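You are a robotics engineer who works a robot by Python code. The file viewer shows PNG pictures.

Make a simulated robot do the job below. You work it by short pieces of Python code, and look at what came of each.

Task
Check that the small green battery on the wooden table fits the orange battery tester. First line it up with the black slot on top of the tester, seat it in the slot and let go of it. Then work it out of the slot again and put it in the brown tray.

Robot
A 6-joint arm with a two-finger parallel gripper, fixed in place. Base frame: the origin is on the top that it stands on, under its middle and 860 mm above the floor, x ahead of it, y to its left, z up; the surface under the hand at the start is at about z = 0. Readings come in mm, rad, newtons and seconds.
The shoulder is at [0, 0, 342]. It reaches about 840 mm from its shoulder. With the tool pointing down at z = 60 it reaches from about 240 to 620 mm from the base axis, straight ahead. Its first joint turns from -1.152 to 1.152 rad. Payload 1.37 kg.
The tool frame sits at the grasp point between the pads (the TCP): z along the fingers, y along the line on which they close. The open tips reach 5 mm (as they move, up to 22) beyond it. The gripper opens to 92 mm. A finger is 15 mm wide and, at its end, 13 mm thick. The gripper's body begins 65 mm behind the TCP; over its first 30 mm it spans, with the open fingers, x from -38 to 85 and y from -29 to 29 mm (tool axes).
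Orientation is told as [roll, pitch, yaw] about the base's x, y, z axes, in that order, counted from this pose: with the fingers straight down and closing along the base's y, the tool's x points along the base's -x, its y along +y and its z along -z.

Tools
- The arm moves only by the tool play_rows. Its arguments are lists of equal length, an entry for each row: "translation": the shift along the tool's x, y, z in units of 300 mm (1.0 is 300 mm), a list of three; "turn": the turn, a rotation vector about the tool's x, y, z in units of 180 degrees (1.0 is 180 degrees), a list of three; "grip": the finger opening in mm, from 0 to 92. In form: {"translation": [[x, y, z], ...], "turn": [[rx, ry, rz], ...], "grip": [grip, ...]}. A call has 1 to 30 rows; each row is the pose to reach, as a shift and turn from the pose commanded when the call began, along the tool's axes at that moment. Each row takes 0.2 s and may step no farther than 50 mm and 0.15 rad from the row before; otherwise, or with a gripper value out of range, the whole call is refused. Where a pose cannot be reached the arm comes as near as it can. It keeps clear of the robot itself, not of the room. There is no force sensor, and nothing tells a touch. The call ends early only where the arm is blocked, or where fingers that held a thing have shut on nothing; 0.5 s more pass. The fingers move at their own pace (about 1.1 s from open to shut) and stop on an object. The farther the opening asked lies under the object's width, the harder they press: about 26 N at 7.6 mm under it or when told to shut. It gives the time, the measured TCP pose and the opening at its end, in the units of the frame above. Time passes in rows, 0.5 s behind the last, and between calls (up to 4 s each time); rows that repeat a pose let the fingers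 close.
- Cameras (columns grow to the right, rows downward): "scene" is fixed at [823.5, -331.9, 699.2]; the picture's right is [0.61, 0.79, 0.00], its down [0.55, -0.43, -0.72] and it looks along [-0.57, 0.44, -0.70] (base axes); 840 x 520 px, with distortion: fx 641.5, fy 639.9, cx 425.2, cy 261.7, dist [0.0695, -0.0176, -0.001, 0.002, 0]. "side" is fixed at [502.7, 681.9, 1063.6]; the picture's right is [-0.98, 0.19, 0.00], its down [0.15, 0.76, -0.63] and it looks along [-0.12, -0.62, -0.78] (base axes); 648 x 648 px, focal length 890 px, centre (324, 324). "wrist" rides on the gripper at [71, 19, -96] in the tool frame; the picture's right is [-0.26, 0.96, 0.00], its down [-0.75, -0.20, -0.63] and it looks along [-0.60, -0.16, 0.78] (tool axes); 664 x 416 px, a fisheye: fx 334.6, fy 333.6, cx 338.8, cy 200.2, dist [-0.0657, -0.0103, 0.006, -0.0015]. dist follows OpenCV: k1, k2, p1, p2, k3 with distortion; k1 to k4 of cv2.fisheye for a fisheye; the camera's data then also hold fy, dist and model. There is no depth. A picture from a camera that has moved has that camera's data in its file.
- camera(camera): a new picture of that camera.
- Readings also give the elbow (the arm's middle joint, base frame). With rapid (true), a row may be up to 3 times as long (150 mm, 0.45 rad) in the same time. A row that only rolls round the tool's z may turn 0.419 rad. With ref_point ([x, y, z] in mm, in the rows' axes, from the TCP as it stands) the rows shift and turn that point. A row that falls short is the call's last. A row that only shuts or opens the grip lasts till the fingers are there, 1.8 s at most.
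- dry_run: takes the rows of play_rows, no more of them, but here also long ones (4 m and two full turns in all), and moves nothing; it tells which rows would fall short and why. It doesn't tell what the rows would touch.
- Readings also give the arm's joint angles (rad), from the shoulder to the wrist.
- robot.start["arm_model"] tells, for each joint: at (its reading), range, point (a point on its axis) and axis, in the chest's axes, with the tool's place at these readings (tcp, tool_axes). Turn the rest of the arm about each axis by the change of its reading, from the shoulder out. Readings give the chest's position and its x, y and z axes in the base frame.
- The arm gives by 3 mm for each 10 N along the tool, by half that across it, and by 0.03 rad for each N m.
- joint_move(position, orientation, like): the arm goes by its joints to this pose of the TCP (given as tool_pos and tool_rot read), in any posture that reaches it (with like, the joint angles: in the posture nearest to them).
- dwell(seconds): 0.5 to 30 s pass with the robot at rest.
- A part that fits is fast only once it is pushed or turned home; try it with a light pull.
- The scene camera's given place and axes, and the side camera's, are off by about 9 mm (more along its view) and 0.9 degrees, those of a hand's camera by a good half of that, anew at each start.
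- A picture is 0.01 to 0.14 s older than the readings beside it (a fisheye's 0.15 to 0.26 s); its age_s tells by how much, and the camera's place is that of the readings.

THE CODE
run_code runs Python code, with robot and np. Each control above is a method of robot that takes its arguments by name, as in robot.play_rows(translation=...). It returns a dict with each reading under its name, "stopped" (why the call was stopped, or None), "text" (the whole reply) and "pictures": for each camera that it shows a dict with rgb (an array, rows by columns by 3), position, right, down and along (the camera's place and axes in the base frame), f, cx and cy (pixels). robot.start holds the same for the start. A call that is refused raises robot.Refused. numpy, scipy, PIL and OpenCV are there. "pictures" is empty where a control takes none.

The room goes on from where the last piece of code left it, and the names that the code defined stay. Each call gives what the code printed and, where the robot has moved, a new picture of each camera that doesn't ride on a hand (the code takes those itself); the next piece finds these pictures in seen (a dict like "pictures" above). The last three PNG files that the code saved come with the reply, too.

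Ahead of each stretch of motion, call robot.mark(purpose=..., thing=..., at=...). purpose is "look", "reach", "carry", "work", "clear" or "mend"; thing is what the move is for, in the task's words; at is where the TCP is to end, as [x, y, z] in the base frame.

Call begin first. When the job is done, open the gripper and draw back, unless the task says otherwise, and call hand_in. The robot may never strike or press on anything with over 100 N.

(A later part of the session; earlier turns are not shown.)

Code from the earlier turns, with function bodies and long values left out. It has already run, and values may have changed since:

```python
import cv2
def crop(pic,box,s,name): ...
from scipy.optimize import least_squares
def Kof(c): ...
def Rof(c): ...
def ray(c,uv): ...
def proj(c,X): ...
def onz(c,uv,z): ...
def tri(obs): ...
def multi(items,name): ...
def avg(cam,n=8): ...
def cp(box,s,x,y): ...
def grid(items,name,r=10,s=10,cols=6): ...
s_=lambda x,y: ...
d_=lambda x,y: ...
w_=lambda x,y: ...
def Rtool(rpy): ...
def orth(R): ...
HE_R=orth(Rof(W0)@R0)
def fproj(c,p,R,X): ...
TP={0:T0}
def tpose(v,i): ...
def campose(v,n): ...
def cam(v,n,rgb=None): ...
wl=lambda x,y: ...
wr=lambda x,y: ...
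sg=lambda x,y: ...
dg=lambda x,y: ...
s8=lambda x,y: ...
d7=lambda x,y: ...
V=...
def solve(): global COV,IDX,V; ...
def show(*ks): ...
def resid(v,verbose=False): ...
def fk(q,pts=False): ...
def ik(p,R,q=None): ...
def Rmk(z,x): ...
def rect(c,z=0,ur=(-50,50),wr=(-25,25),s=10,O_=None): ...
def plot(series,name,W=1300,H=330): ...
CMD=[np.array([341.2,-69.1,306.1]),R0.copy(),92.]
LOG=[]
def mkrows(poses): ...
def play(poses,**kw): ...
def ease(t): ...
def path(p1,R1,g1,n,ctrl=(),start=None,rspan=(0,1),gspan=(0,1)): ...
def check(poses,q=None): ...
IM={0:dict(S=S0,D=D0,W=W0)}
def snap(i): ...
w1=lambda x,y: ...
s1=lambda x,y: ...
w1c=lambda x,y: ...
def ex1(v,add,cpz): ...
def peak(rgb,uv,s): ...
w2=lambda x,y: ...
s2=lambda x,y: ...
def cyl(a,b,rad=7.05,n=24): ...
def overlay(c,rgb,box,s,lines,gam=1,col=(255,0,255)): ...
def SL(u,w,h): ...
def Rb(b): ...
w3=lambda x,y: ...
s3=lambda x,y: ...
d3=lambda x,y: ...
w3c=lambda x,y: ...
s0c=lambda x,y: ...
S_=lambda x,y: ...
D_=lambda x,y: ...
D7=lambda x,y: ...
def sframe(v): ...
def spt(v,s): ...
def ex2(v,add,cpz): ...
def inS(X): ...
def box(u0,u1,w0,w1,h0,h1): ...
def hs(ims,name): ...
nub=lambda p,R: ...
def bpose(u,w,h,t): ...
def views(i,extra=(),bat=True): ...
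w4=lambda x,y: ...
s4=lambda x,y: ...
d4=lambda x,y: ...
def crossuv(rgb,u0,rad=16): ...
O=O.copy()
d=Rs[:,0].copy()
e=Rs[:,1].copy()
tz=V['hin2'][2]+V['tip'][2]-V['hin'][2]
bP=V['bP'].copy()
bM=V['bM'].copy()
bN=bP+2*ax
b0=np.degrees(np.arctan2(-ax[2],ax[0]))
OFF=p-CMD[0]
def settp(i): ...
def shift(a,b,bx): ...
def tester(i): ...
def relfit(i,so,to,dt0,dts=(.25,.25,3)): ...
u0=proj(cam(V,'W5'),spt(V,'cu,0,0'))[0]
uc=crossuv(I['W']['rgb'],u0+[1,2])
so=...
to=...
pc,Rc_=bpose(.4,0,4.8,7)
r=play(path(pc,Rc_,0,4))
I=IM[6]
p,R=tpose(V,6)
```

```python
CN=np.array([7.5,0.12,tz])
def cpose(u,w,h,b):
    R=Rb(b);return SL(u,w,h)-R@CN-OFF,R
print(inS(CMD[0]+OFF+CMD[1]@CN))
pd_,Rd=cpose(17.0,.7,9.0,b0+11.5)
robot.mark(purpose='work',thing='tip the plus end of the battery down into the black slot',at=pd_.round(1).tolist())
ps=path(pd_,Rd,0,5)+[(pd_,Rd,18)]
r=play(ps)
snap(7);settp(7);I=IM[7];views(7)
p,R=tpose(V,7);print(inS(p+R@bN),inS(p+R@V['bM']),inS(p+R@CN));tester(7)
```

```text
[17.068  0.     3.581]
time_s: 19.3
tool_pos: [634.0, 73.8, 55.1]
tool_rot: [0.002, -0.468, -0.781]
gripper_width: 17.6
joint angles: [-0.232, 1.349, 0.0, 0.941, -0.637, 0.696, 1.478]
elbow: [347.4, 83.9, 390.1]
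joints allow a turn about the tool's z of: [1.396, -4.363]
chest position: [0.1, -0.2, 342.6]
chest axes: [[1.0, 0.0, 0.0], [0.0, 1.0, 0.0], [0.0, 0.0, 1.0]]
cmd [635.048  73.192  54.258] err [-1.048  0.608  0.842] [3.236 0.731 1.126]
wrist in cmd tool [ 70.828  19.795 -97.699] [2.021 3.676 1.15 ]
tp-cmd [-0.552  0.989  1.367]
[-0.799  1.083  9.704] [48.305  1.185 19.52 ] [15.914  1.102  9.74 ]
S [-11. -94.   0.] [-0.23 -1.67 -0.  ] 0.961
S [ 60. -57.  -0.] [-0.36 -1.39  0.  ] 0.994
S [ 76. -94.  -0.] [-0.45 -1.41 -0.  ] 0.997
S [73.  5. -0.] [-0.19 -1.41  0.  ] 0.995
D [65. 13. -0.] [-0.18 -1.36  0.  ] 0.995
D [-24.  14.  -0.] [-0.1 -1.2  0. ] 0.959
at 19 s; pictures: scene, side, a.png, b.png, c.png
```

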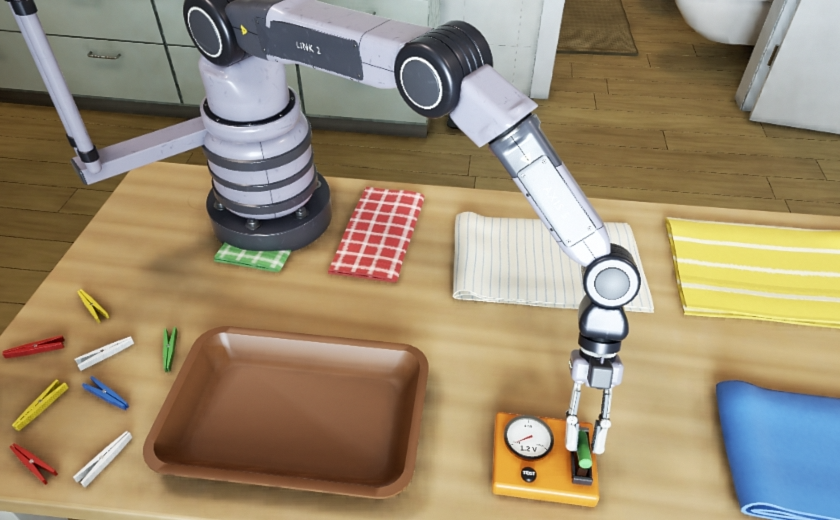

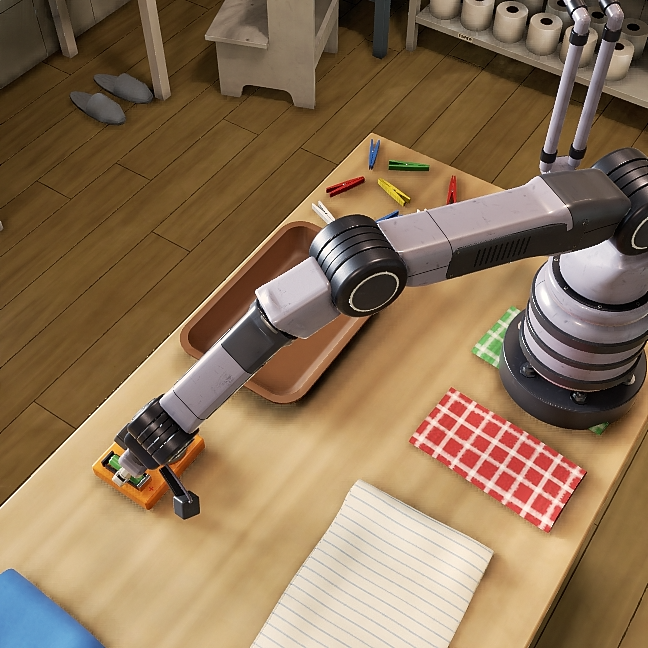

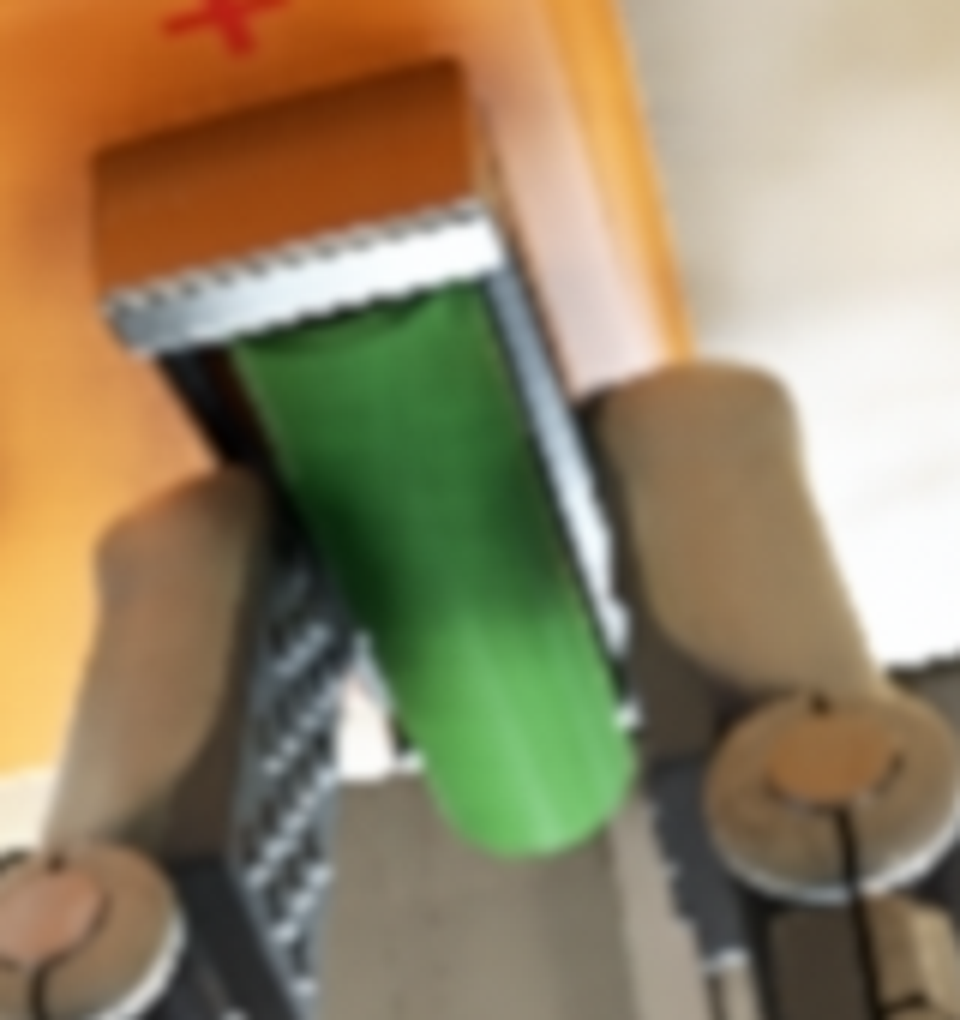

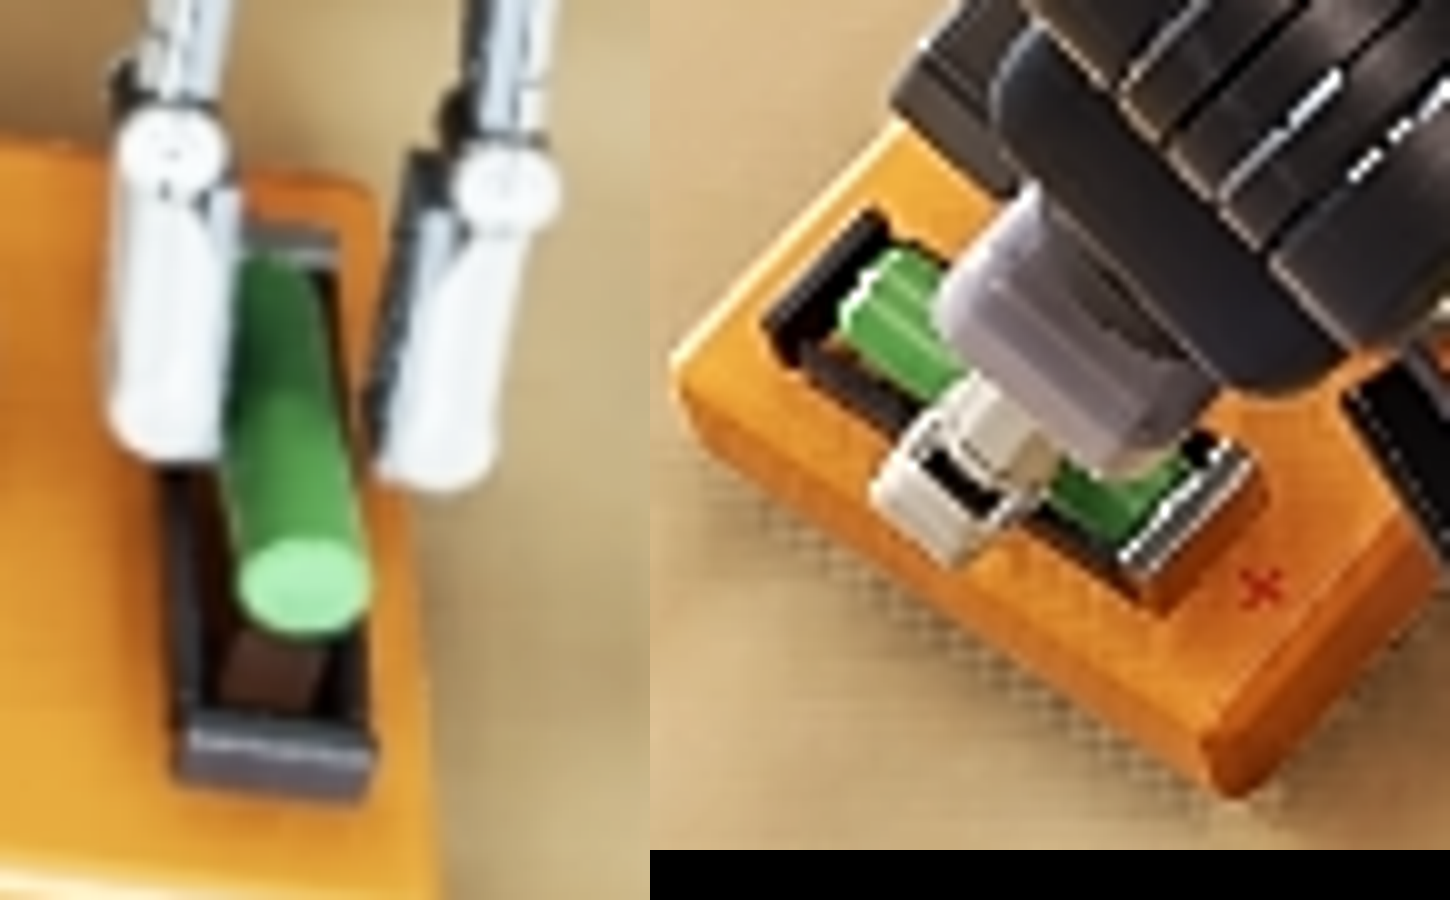

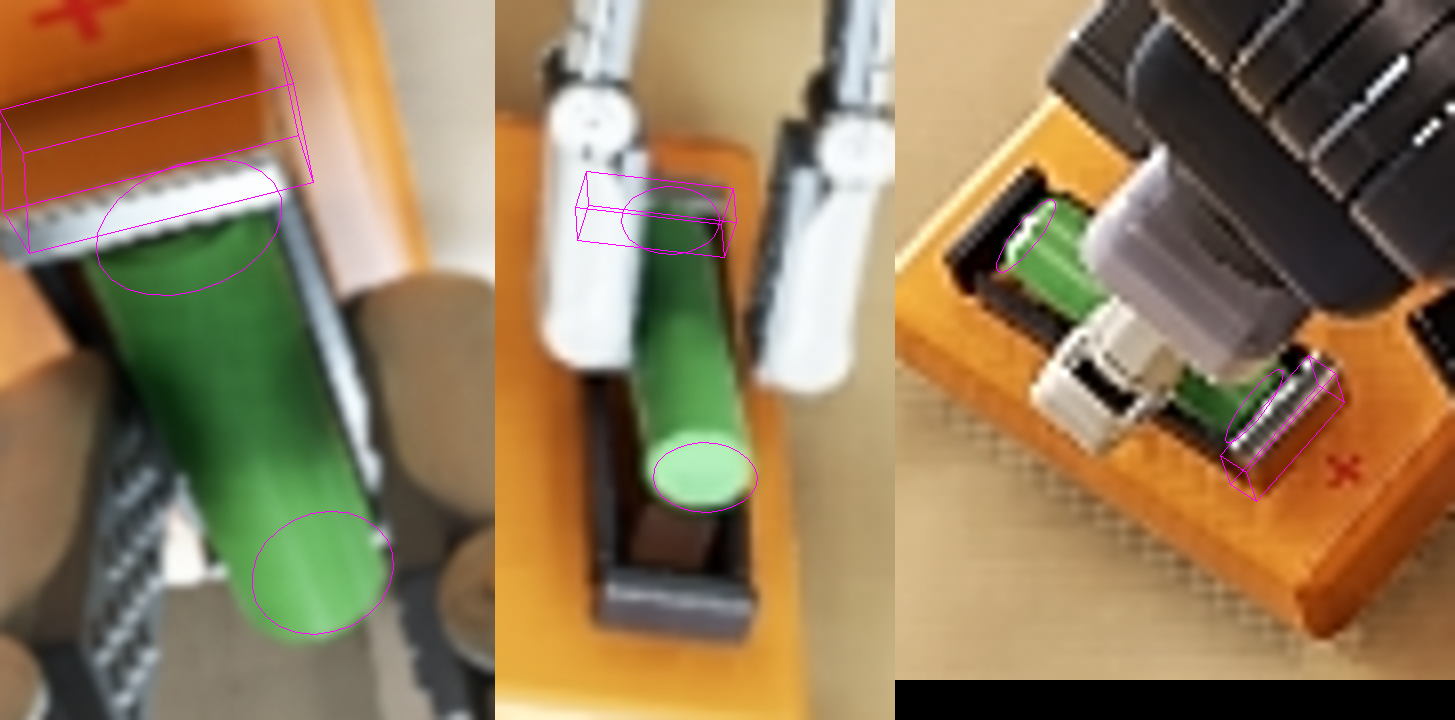

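```python
O_0=O.copy();V['slot'][:3]=O_0-.15*d-1.4*e;O=V['slot'][:3].copy()
pu_,Ru=cpose(31,.4,28.5,11)
pe,Re=cpose(31,0,10.3,11)
ps=path(pu_,Ru,18,6,ctrl=[CMD[0]+[0,0,14]])+[(pu_,Ru,5)]
ps+=path(pe,Re,5,8,start=ps[-1])
check(ps)
robot.mark(purpose='work',thing='press the small green battery home in the black slot',at=pe.round(1).tolist())
r=play(ps)
snap(8);settp(8);I=IM[8];seat=lambda:cyl(SL(2,0,7.15),SL(50,0,7.15),7.15)[:2];views(8,seat(),False)
p,R=tpose(V,8);print(inS(p+R@CN));tester(8)
```

```text
[635.1  73.1  56.3] 18.0 step 2.0 0.021 [-0.23  1.35  0.93 -0.6   0.7   1.44] er 0.0 low 33.2
[635.9  72.2  60.9] 18.0 step 4.8 0.052 [-0.21  1.35  0.89 -0.5   0.74  1.34] er 0.0 low 37.8
[638.3  69.4  66.1] 18.0 step 6.3 0.067 [-0.19  1.36  0.83 -0.38  0.8   1.22] er 0.0 low 42.9
[642.2  64.8  70.3] 18.0 step 7.3 0.067 [-0.16  1.39  0.73 -0.28  0.89  1.11] er 0.0 low 47.1
[646.2  60.1  72.8] 18.0 step 6.7 0.052 [-0.14  1.42  0.62 -0.2   0.98  1.03] er 0.0 low 49.7
[648.1  57.9  73.7] 18.0 step 3.0 0.021 [-0.13  1.45  0.56 -0.18  1.02  1.  ] er 0.0 low 50.6
[648.1  57.9  73.7] 5 step 0.0 0.000 [-0.13  1.45  0.56 -0.18  1.02  1.  ] er 0.0 low 50.6
[648.   57.9  72.9] 5.0 step 0.8 0.000 [-0.13  1.45  0.56 -0.18  1.02  1.  ] er 0.0 low 49.9
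[648.   57.9  70.8] 5.0 step 2.1 0.000 [-0.13  1.45  0.56 -0.18  1.02  1.  ] er 0.0 low 47.8
[648.   57.8  67.9] 5.0 step 2.9 0.000 [-0.13  1.46  0.55 -0.18  1.02  1.  ] er 0.0 low 44.9
[647.9  57.8  64.6] 5.0 step 3.3 0.000 [-0.13  1.47  0.54 -0.18  1.02  1.  ] er 0.0 low 41.5
[647.9  57.7  61.2] 5.0 step 3.3 0.000 [-0.13  1.48  0.54 -0.18  1.02  1.  ] er 0.0 low 38.2
[647.8  57.7  58.3] 5.0 step 2.9 0.000 [-0.13  1.49  0.53 -0.18  1.02  1.  ] er 0.0 low 35.3
[647.8  57.6  56.3] 5.0 step 2.1 0.000 [-0.13  1.49  0.52 -0.18  1.02  1.  ] er 0.0 low 33.2
[647.8  57.6  55.5] 5.0 step 0.8 0.000 [-0.13  1.49  0.52 -0.18  1.02  1.  ] er 0.0 low 32.4
time_s: 23.3
tool_pos: [648.7, 59.0, 60.5]
tool_rot: [0.003, -0.191, -0.78]
gripper_width: 0.0
joint angles: [-0.134, 1.487, 0.0, 0.522, -0.175, 1.019, 0.997]
elbow: [357.9, 46.1, 341.6]
joints allow a turn about the tool's z of: [1.92, -4.014]
chest position: [0.1, -0.2, 342.6]
chest axes: [[1.0, 0.0, 0.0001], [0.0, 1.0, 0.0], [-0.0001, 0.0, 1.0]]
cmd [647.777  57.611  55.473] err [0.923 1.389 5.027] [ 2.787 -1.372  1.792]
wrist in cmd tool [ 69.226  19.747 -99.871] [ 3.721 -1.819  4.547]
tp-cmd [1.251 0.827 4.853]
[31.357  1.611 14.539]
S [-11. -93.   0.] [-0.33 -2.08 -0.  ] 0.982
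S [ 60. -56.  -0.] [-0.7  -1.63  0.  ] 0.989
S [ 76. -93.  -0.] [-0.55 -1.68  0.  ] 0.995
S [74.  7. -0.] [-0.57 -1.61  0.  ] 0.993
D [65. 15. -0.] [ 0.13 -0.44  0.  ] 0.929
D [-24.  15.  -0.] [-0.55 -1.61  0.  ] 0.987
at 23 s; pictures: scene, side, a.png, b.png, c.png
```

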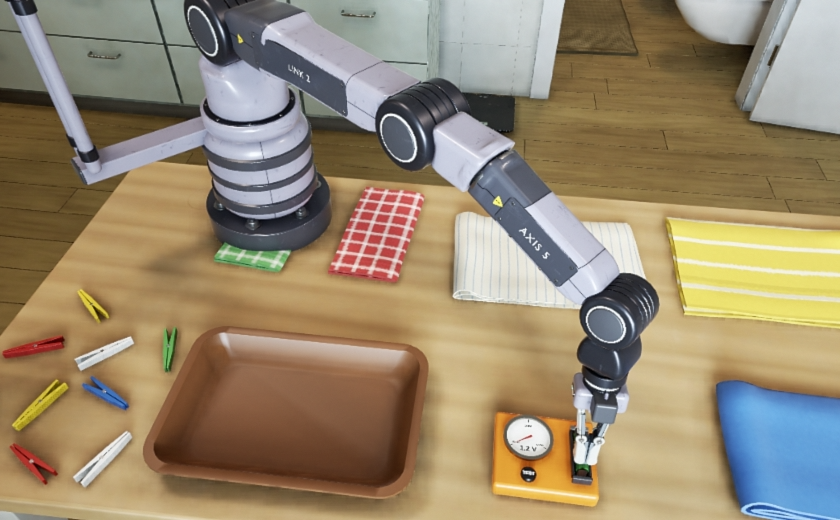

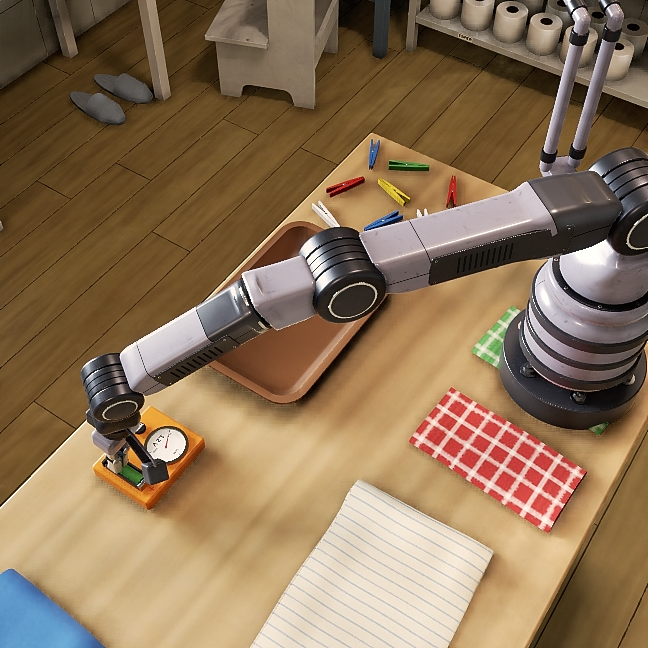

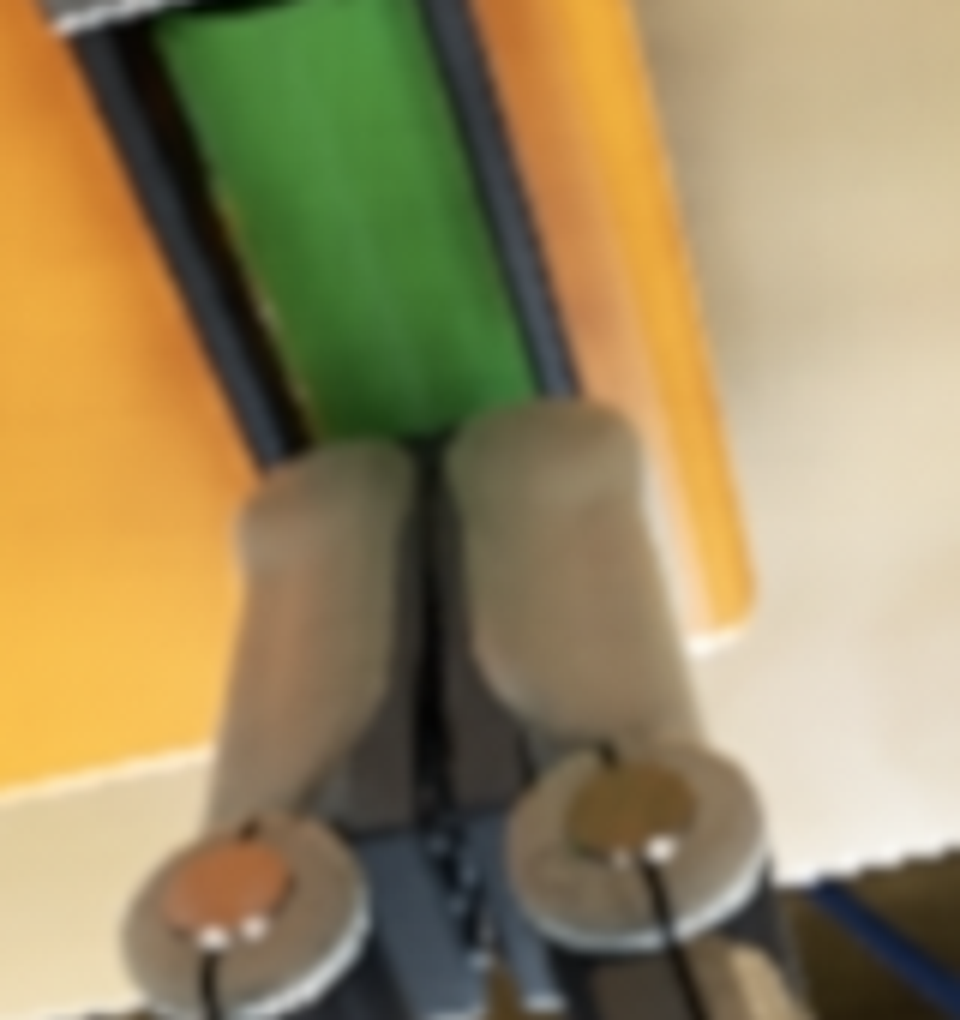

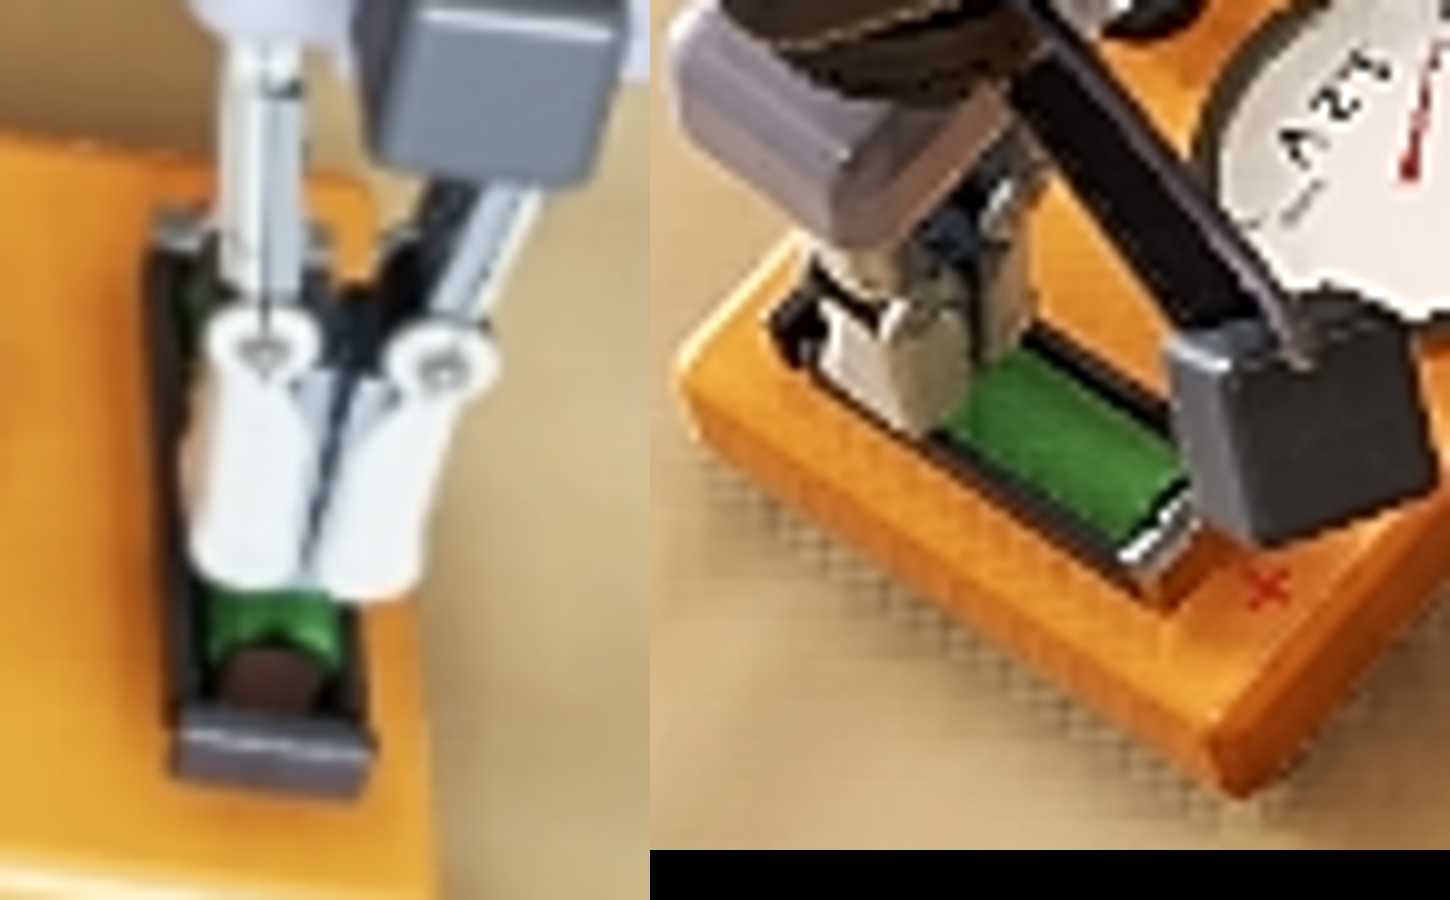

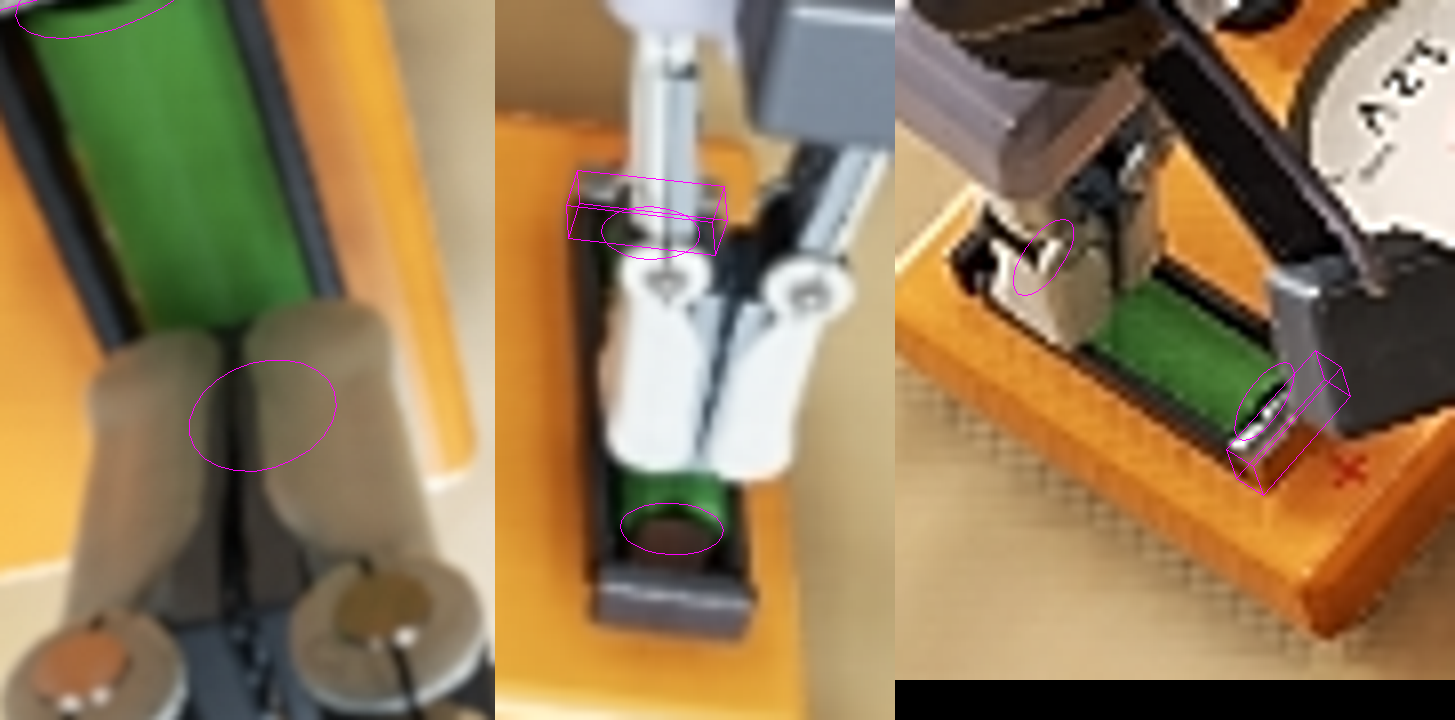

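```python
V['slot'][:3]=O_0-.55*d-1.62*e;O=V['slot'][:3].copy();OFF=np.array([.1,.3,.3])
pf_,Rf_=cpose(21,0,36,10)
robot.mark(purpose='clear',thing='small green battery seated in the black slot',at=pf_.round(1).tolist())
r=play(path(pf_,Rf_,22,7,ctrl=[CMD[0]+[0,0,16]],gspan=(.55,.72)))
r=robot.dwell(seconds=1.5);print(r['text']);LOG.append((r,list(CMD)))
snap(9);settp(9);I=IM[9];views(9,seat(),False)
p,R=tpose(V,9);print(inS(p+R@CN));tester(9)
hs([overlay(cam(V,'W9'),I['W']['rgb'],(275,15,395,185),6,L) for L in([],seat()+box(-5.7,0,-10.9,10.9,0,10.3))],'a.png')
```

```text
time_s: 25.2
tool_pos: [639.4, 64.7, 80.0]
tool_rot: [-0.002, -0.172, -0.781]
gripper_width: 21.6
joint angles: [-0.141, 1.396, 0.0, 0.651, -0.164, 0.995, 1.004]
elbow: [355.3, 51.1, 377.4]
joints allow a turn about the tool's z of: [1.92, -4.014]
chest position: [0.1, -0.2, 342.6]
chest axes: [[1.0, 0.0, 0.0], [0.0, 1.0, 0.0], [0.0, 0.0, 1.0]]
cmd [640.299  64.208  81.428] err [-0.899  0.492 -1.428] [ 0.384  3.186 -0.123]
time_s: 26.7
tool_pos: [639.5, 64.8, 80.0]
tool_rot: [-0.002, -0.172, -0.781]
gripper_width: 21.6
joint angles: [-0.141, 1.396, 0.0, 0.651, -0.164, 0.995, 1.004]
elbow: [355.3, 51.1, 377.4]
chest position: [0.1, -0.2, 342.6]
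chest axes: [[1.0, 0.0, 0.0], [0.0, 1.0, 0.0], [0.0, 0.0, 1.0]]
wrist in cmd tool [ 71.783  19.947 -95.284] [0.031 2.251 2.695]
tp-cmd [-0.367  0.907 -0.854]
[20.195  0.059 34.853]
S [-10. -93.   0.] [-0.74 -2.03 -0.  ] 0.974
S [ 61. -56.  -0.] [-0.81 -1.76  0.  ] 0.996
S [ 77. -93.  -0.] [-0.72 -1.91  0.  ] 0.998
S [74.  7. -0.] [-0.76 -1.8   0.  ] 0.993
D [65. 15. -0.] [ 1.67 -1.24  0.  ] 0.806
D [-23.  15.  -0.] [-0.7  -1.83  0.  ] 0.99
at 27 s; pictures: scene, side, b.png, c.png, a.png
```

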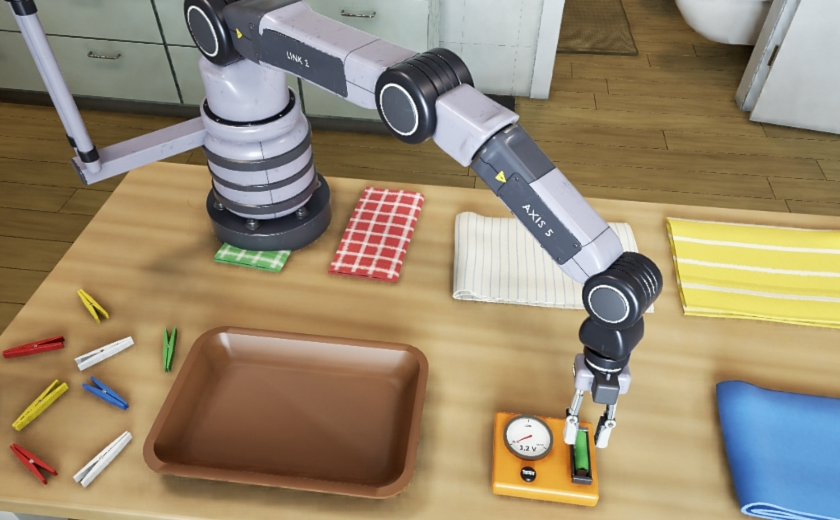

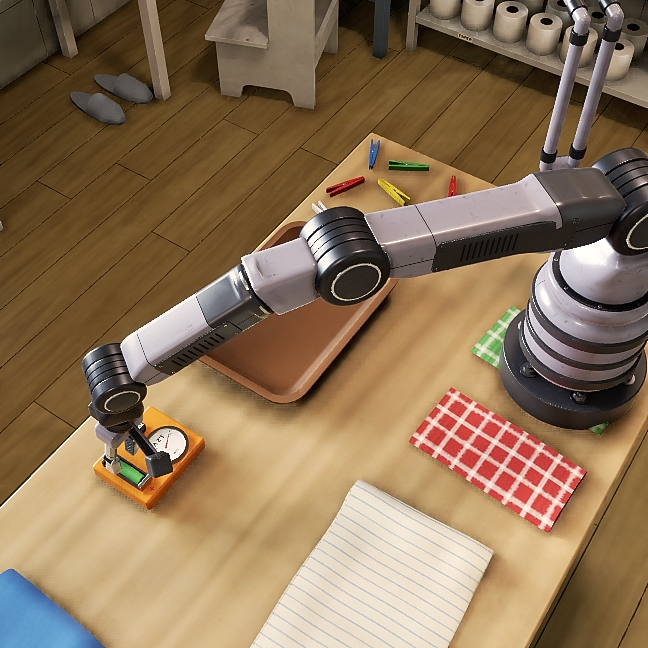

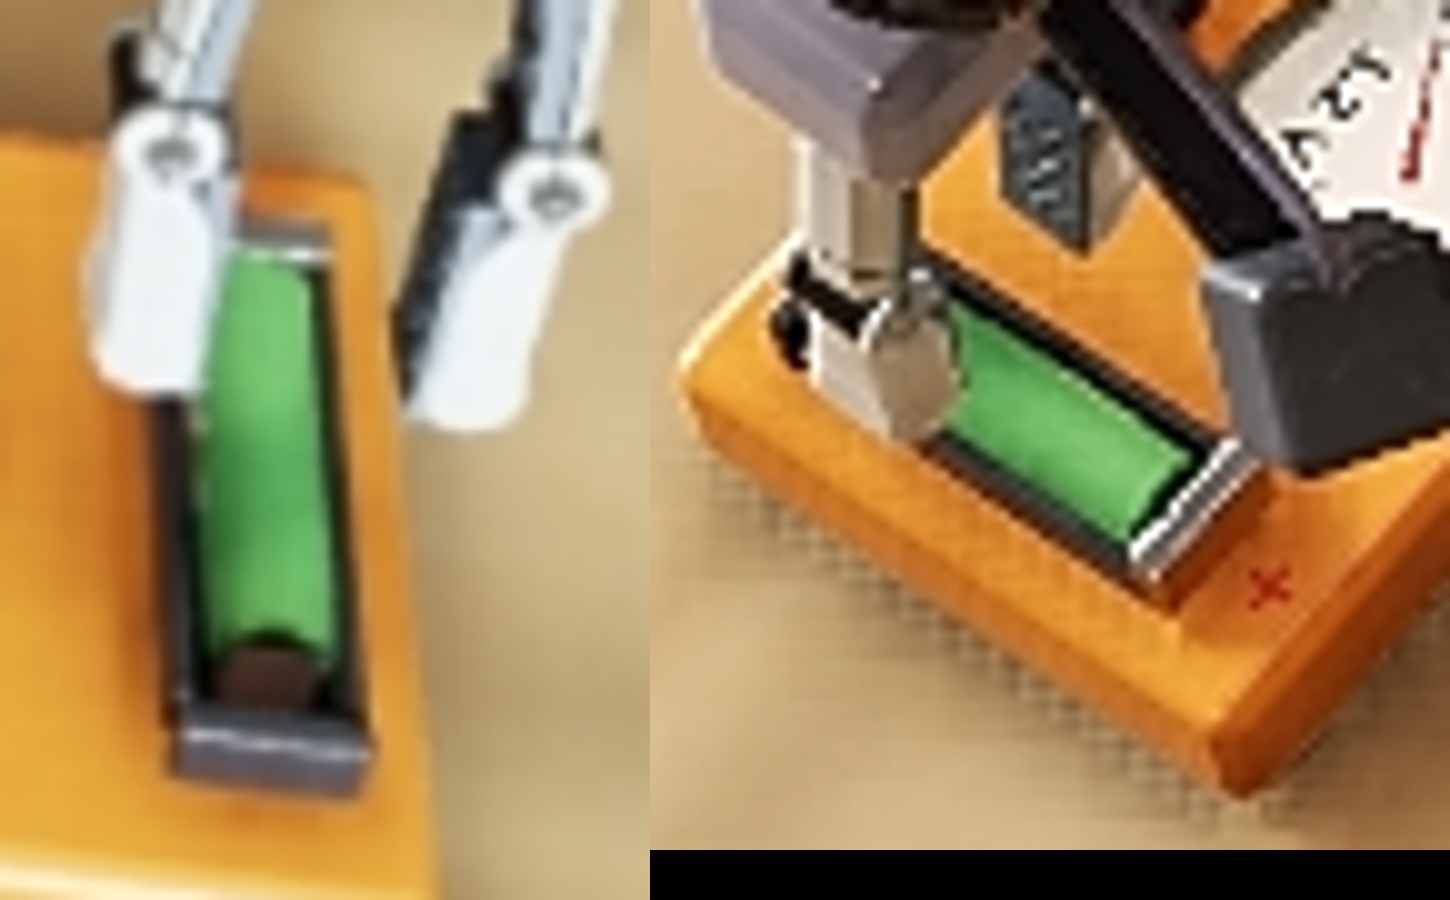

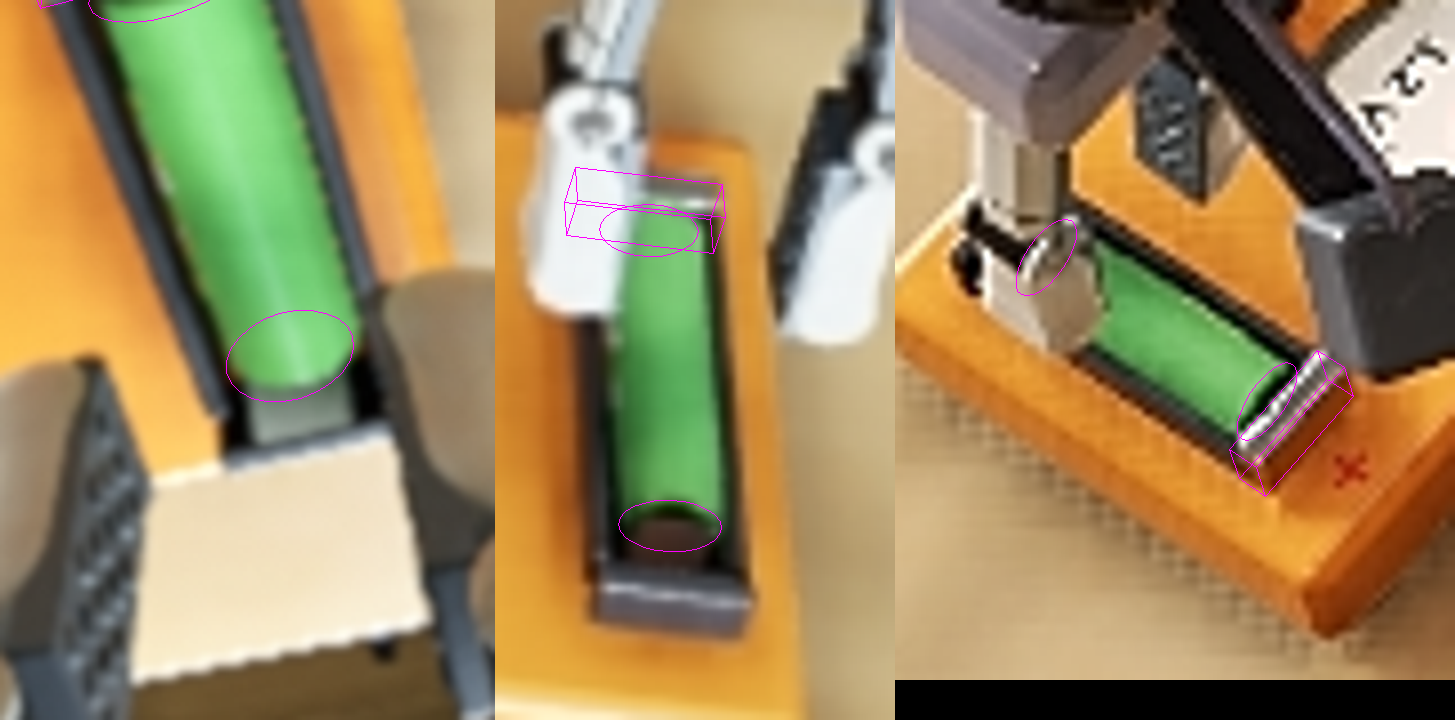

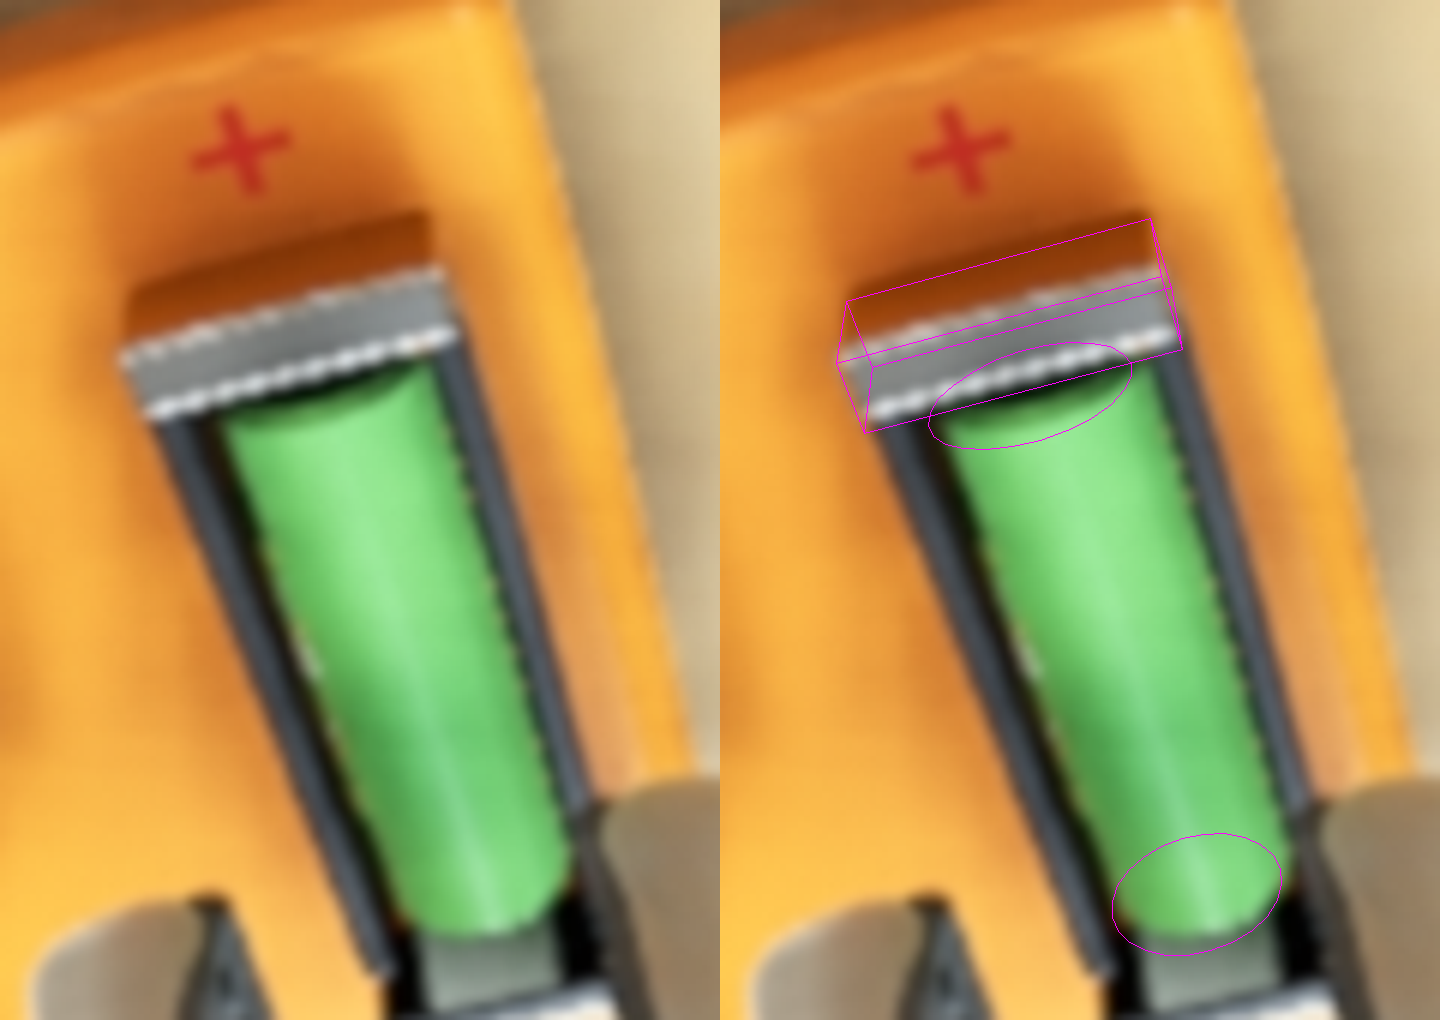

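```python
pg2,Rg2=cpose(25,.5,8.3,10)
robot.mark(purpose='reach',thing='small green battery in the black slot',at=pg2.round(1).tolist())
r=play(path(pg2,Rg2,18,8,ctrl=[pg2+[0,0,12]],gspan=(0,.1))+[(pg2,Rg2,0)])
snap(10);settp(10);I=IM[10];views(10,seat(),False)
p,R=tpose(V,10);print(inS(p+R@CN));tester(10)
```

```text
time_s: 29.1
tool_pos: [643.1, 61.1, 56.1]
tool_rot: [-0.001, -0.172, -0.781]
gripper_width: 11.7
joint angles: [-0.136, 1.484, 0.0, 0.543, -0.161, 1.016, 0.995]
elbow: [356.0, 49.8, 343.7]
joints allow a turn about the tool's z of: [1.92, -4.014]
chest position: [0.1, -0.2, 342.6]
chest axes: [[1.0, 0.0, 0.0001], [0.0, 1.0, 0.0], [-0.0001, 0.0, 1.0]]
cmd [643.491  61.746  53.728] err [-0.391 -0.646  2.372] [1.084 2.492 0.049]
wrist in cmd tool [ 70.03   19.707 -97.311] [1.876 1.408 2.495]
tp-cmd [ 0.272 -0.229  2.167]
[25.441  0.233 10.176]
S [-10. -93.   0.] [-0.31 -2.05 -0.  ] 0.984
S [ 61. -56.  -0.] [-0.55 -1.73  0.  ] 0.991
S [ 77. -93.  -0.] [-0.53 -1.83  0.  ] 0.994
S [74.  7. -0.] [-0.43 -1.77  0.  ] 0.993
D [65. 15. -0.] [0.34 0.01 0.  ] 0.868
D [-23.  15.  -0.] [-0.46 -1.61  0.  ] 0.97
at 29 s; pictures: scene, side, a.png, b.png, c.png
```

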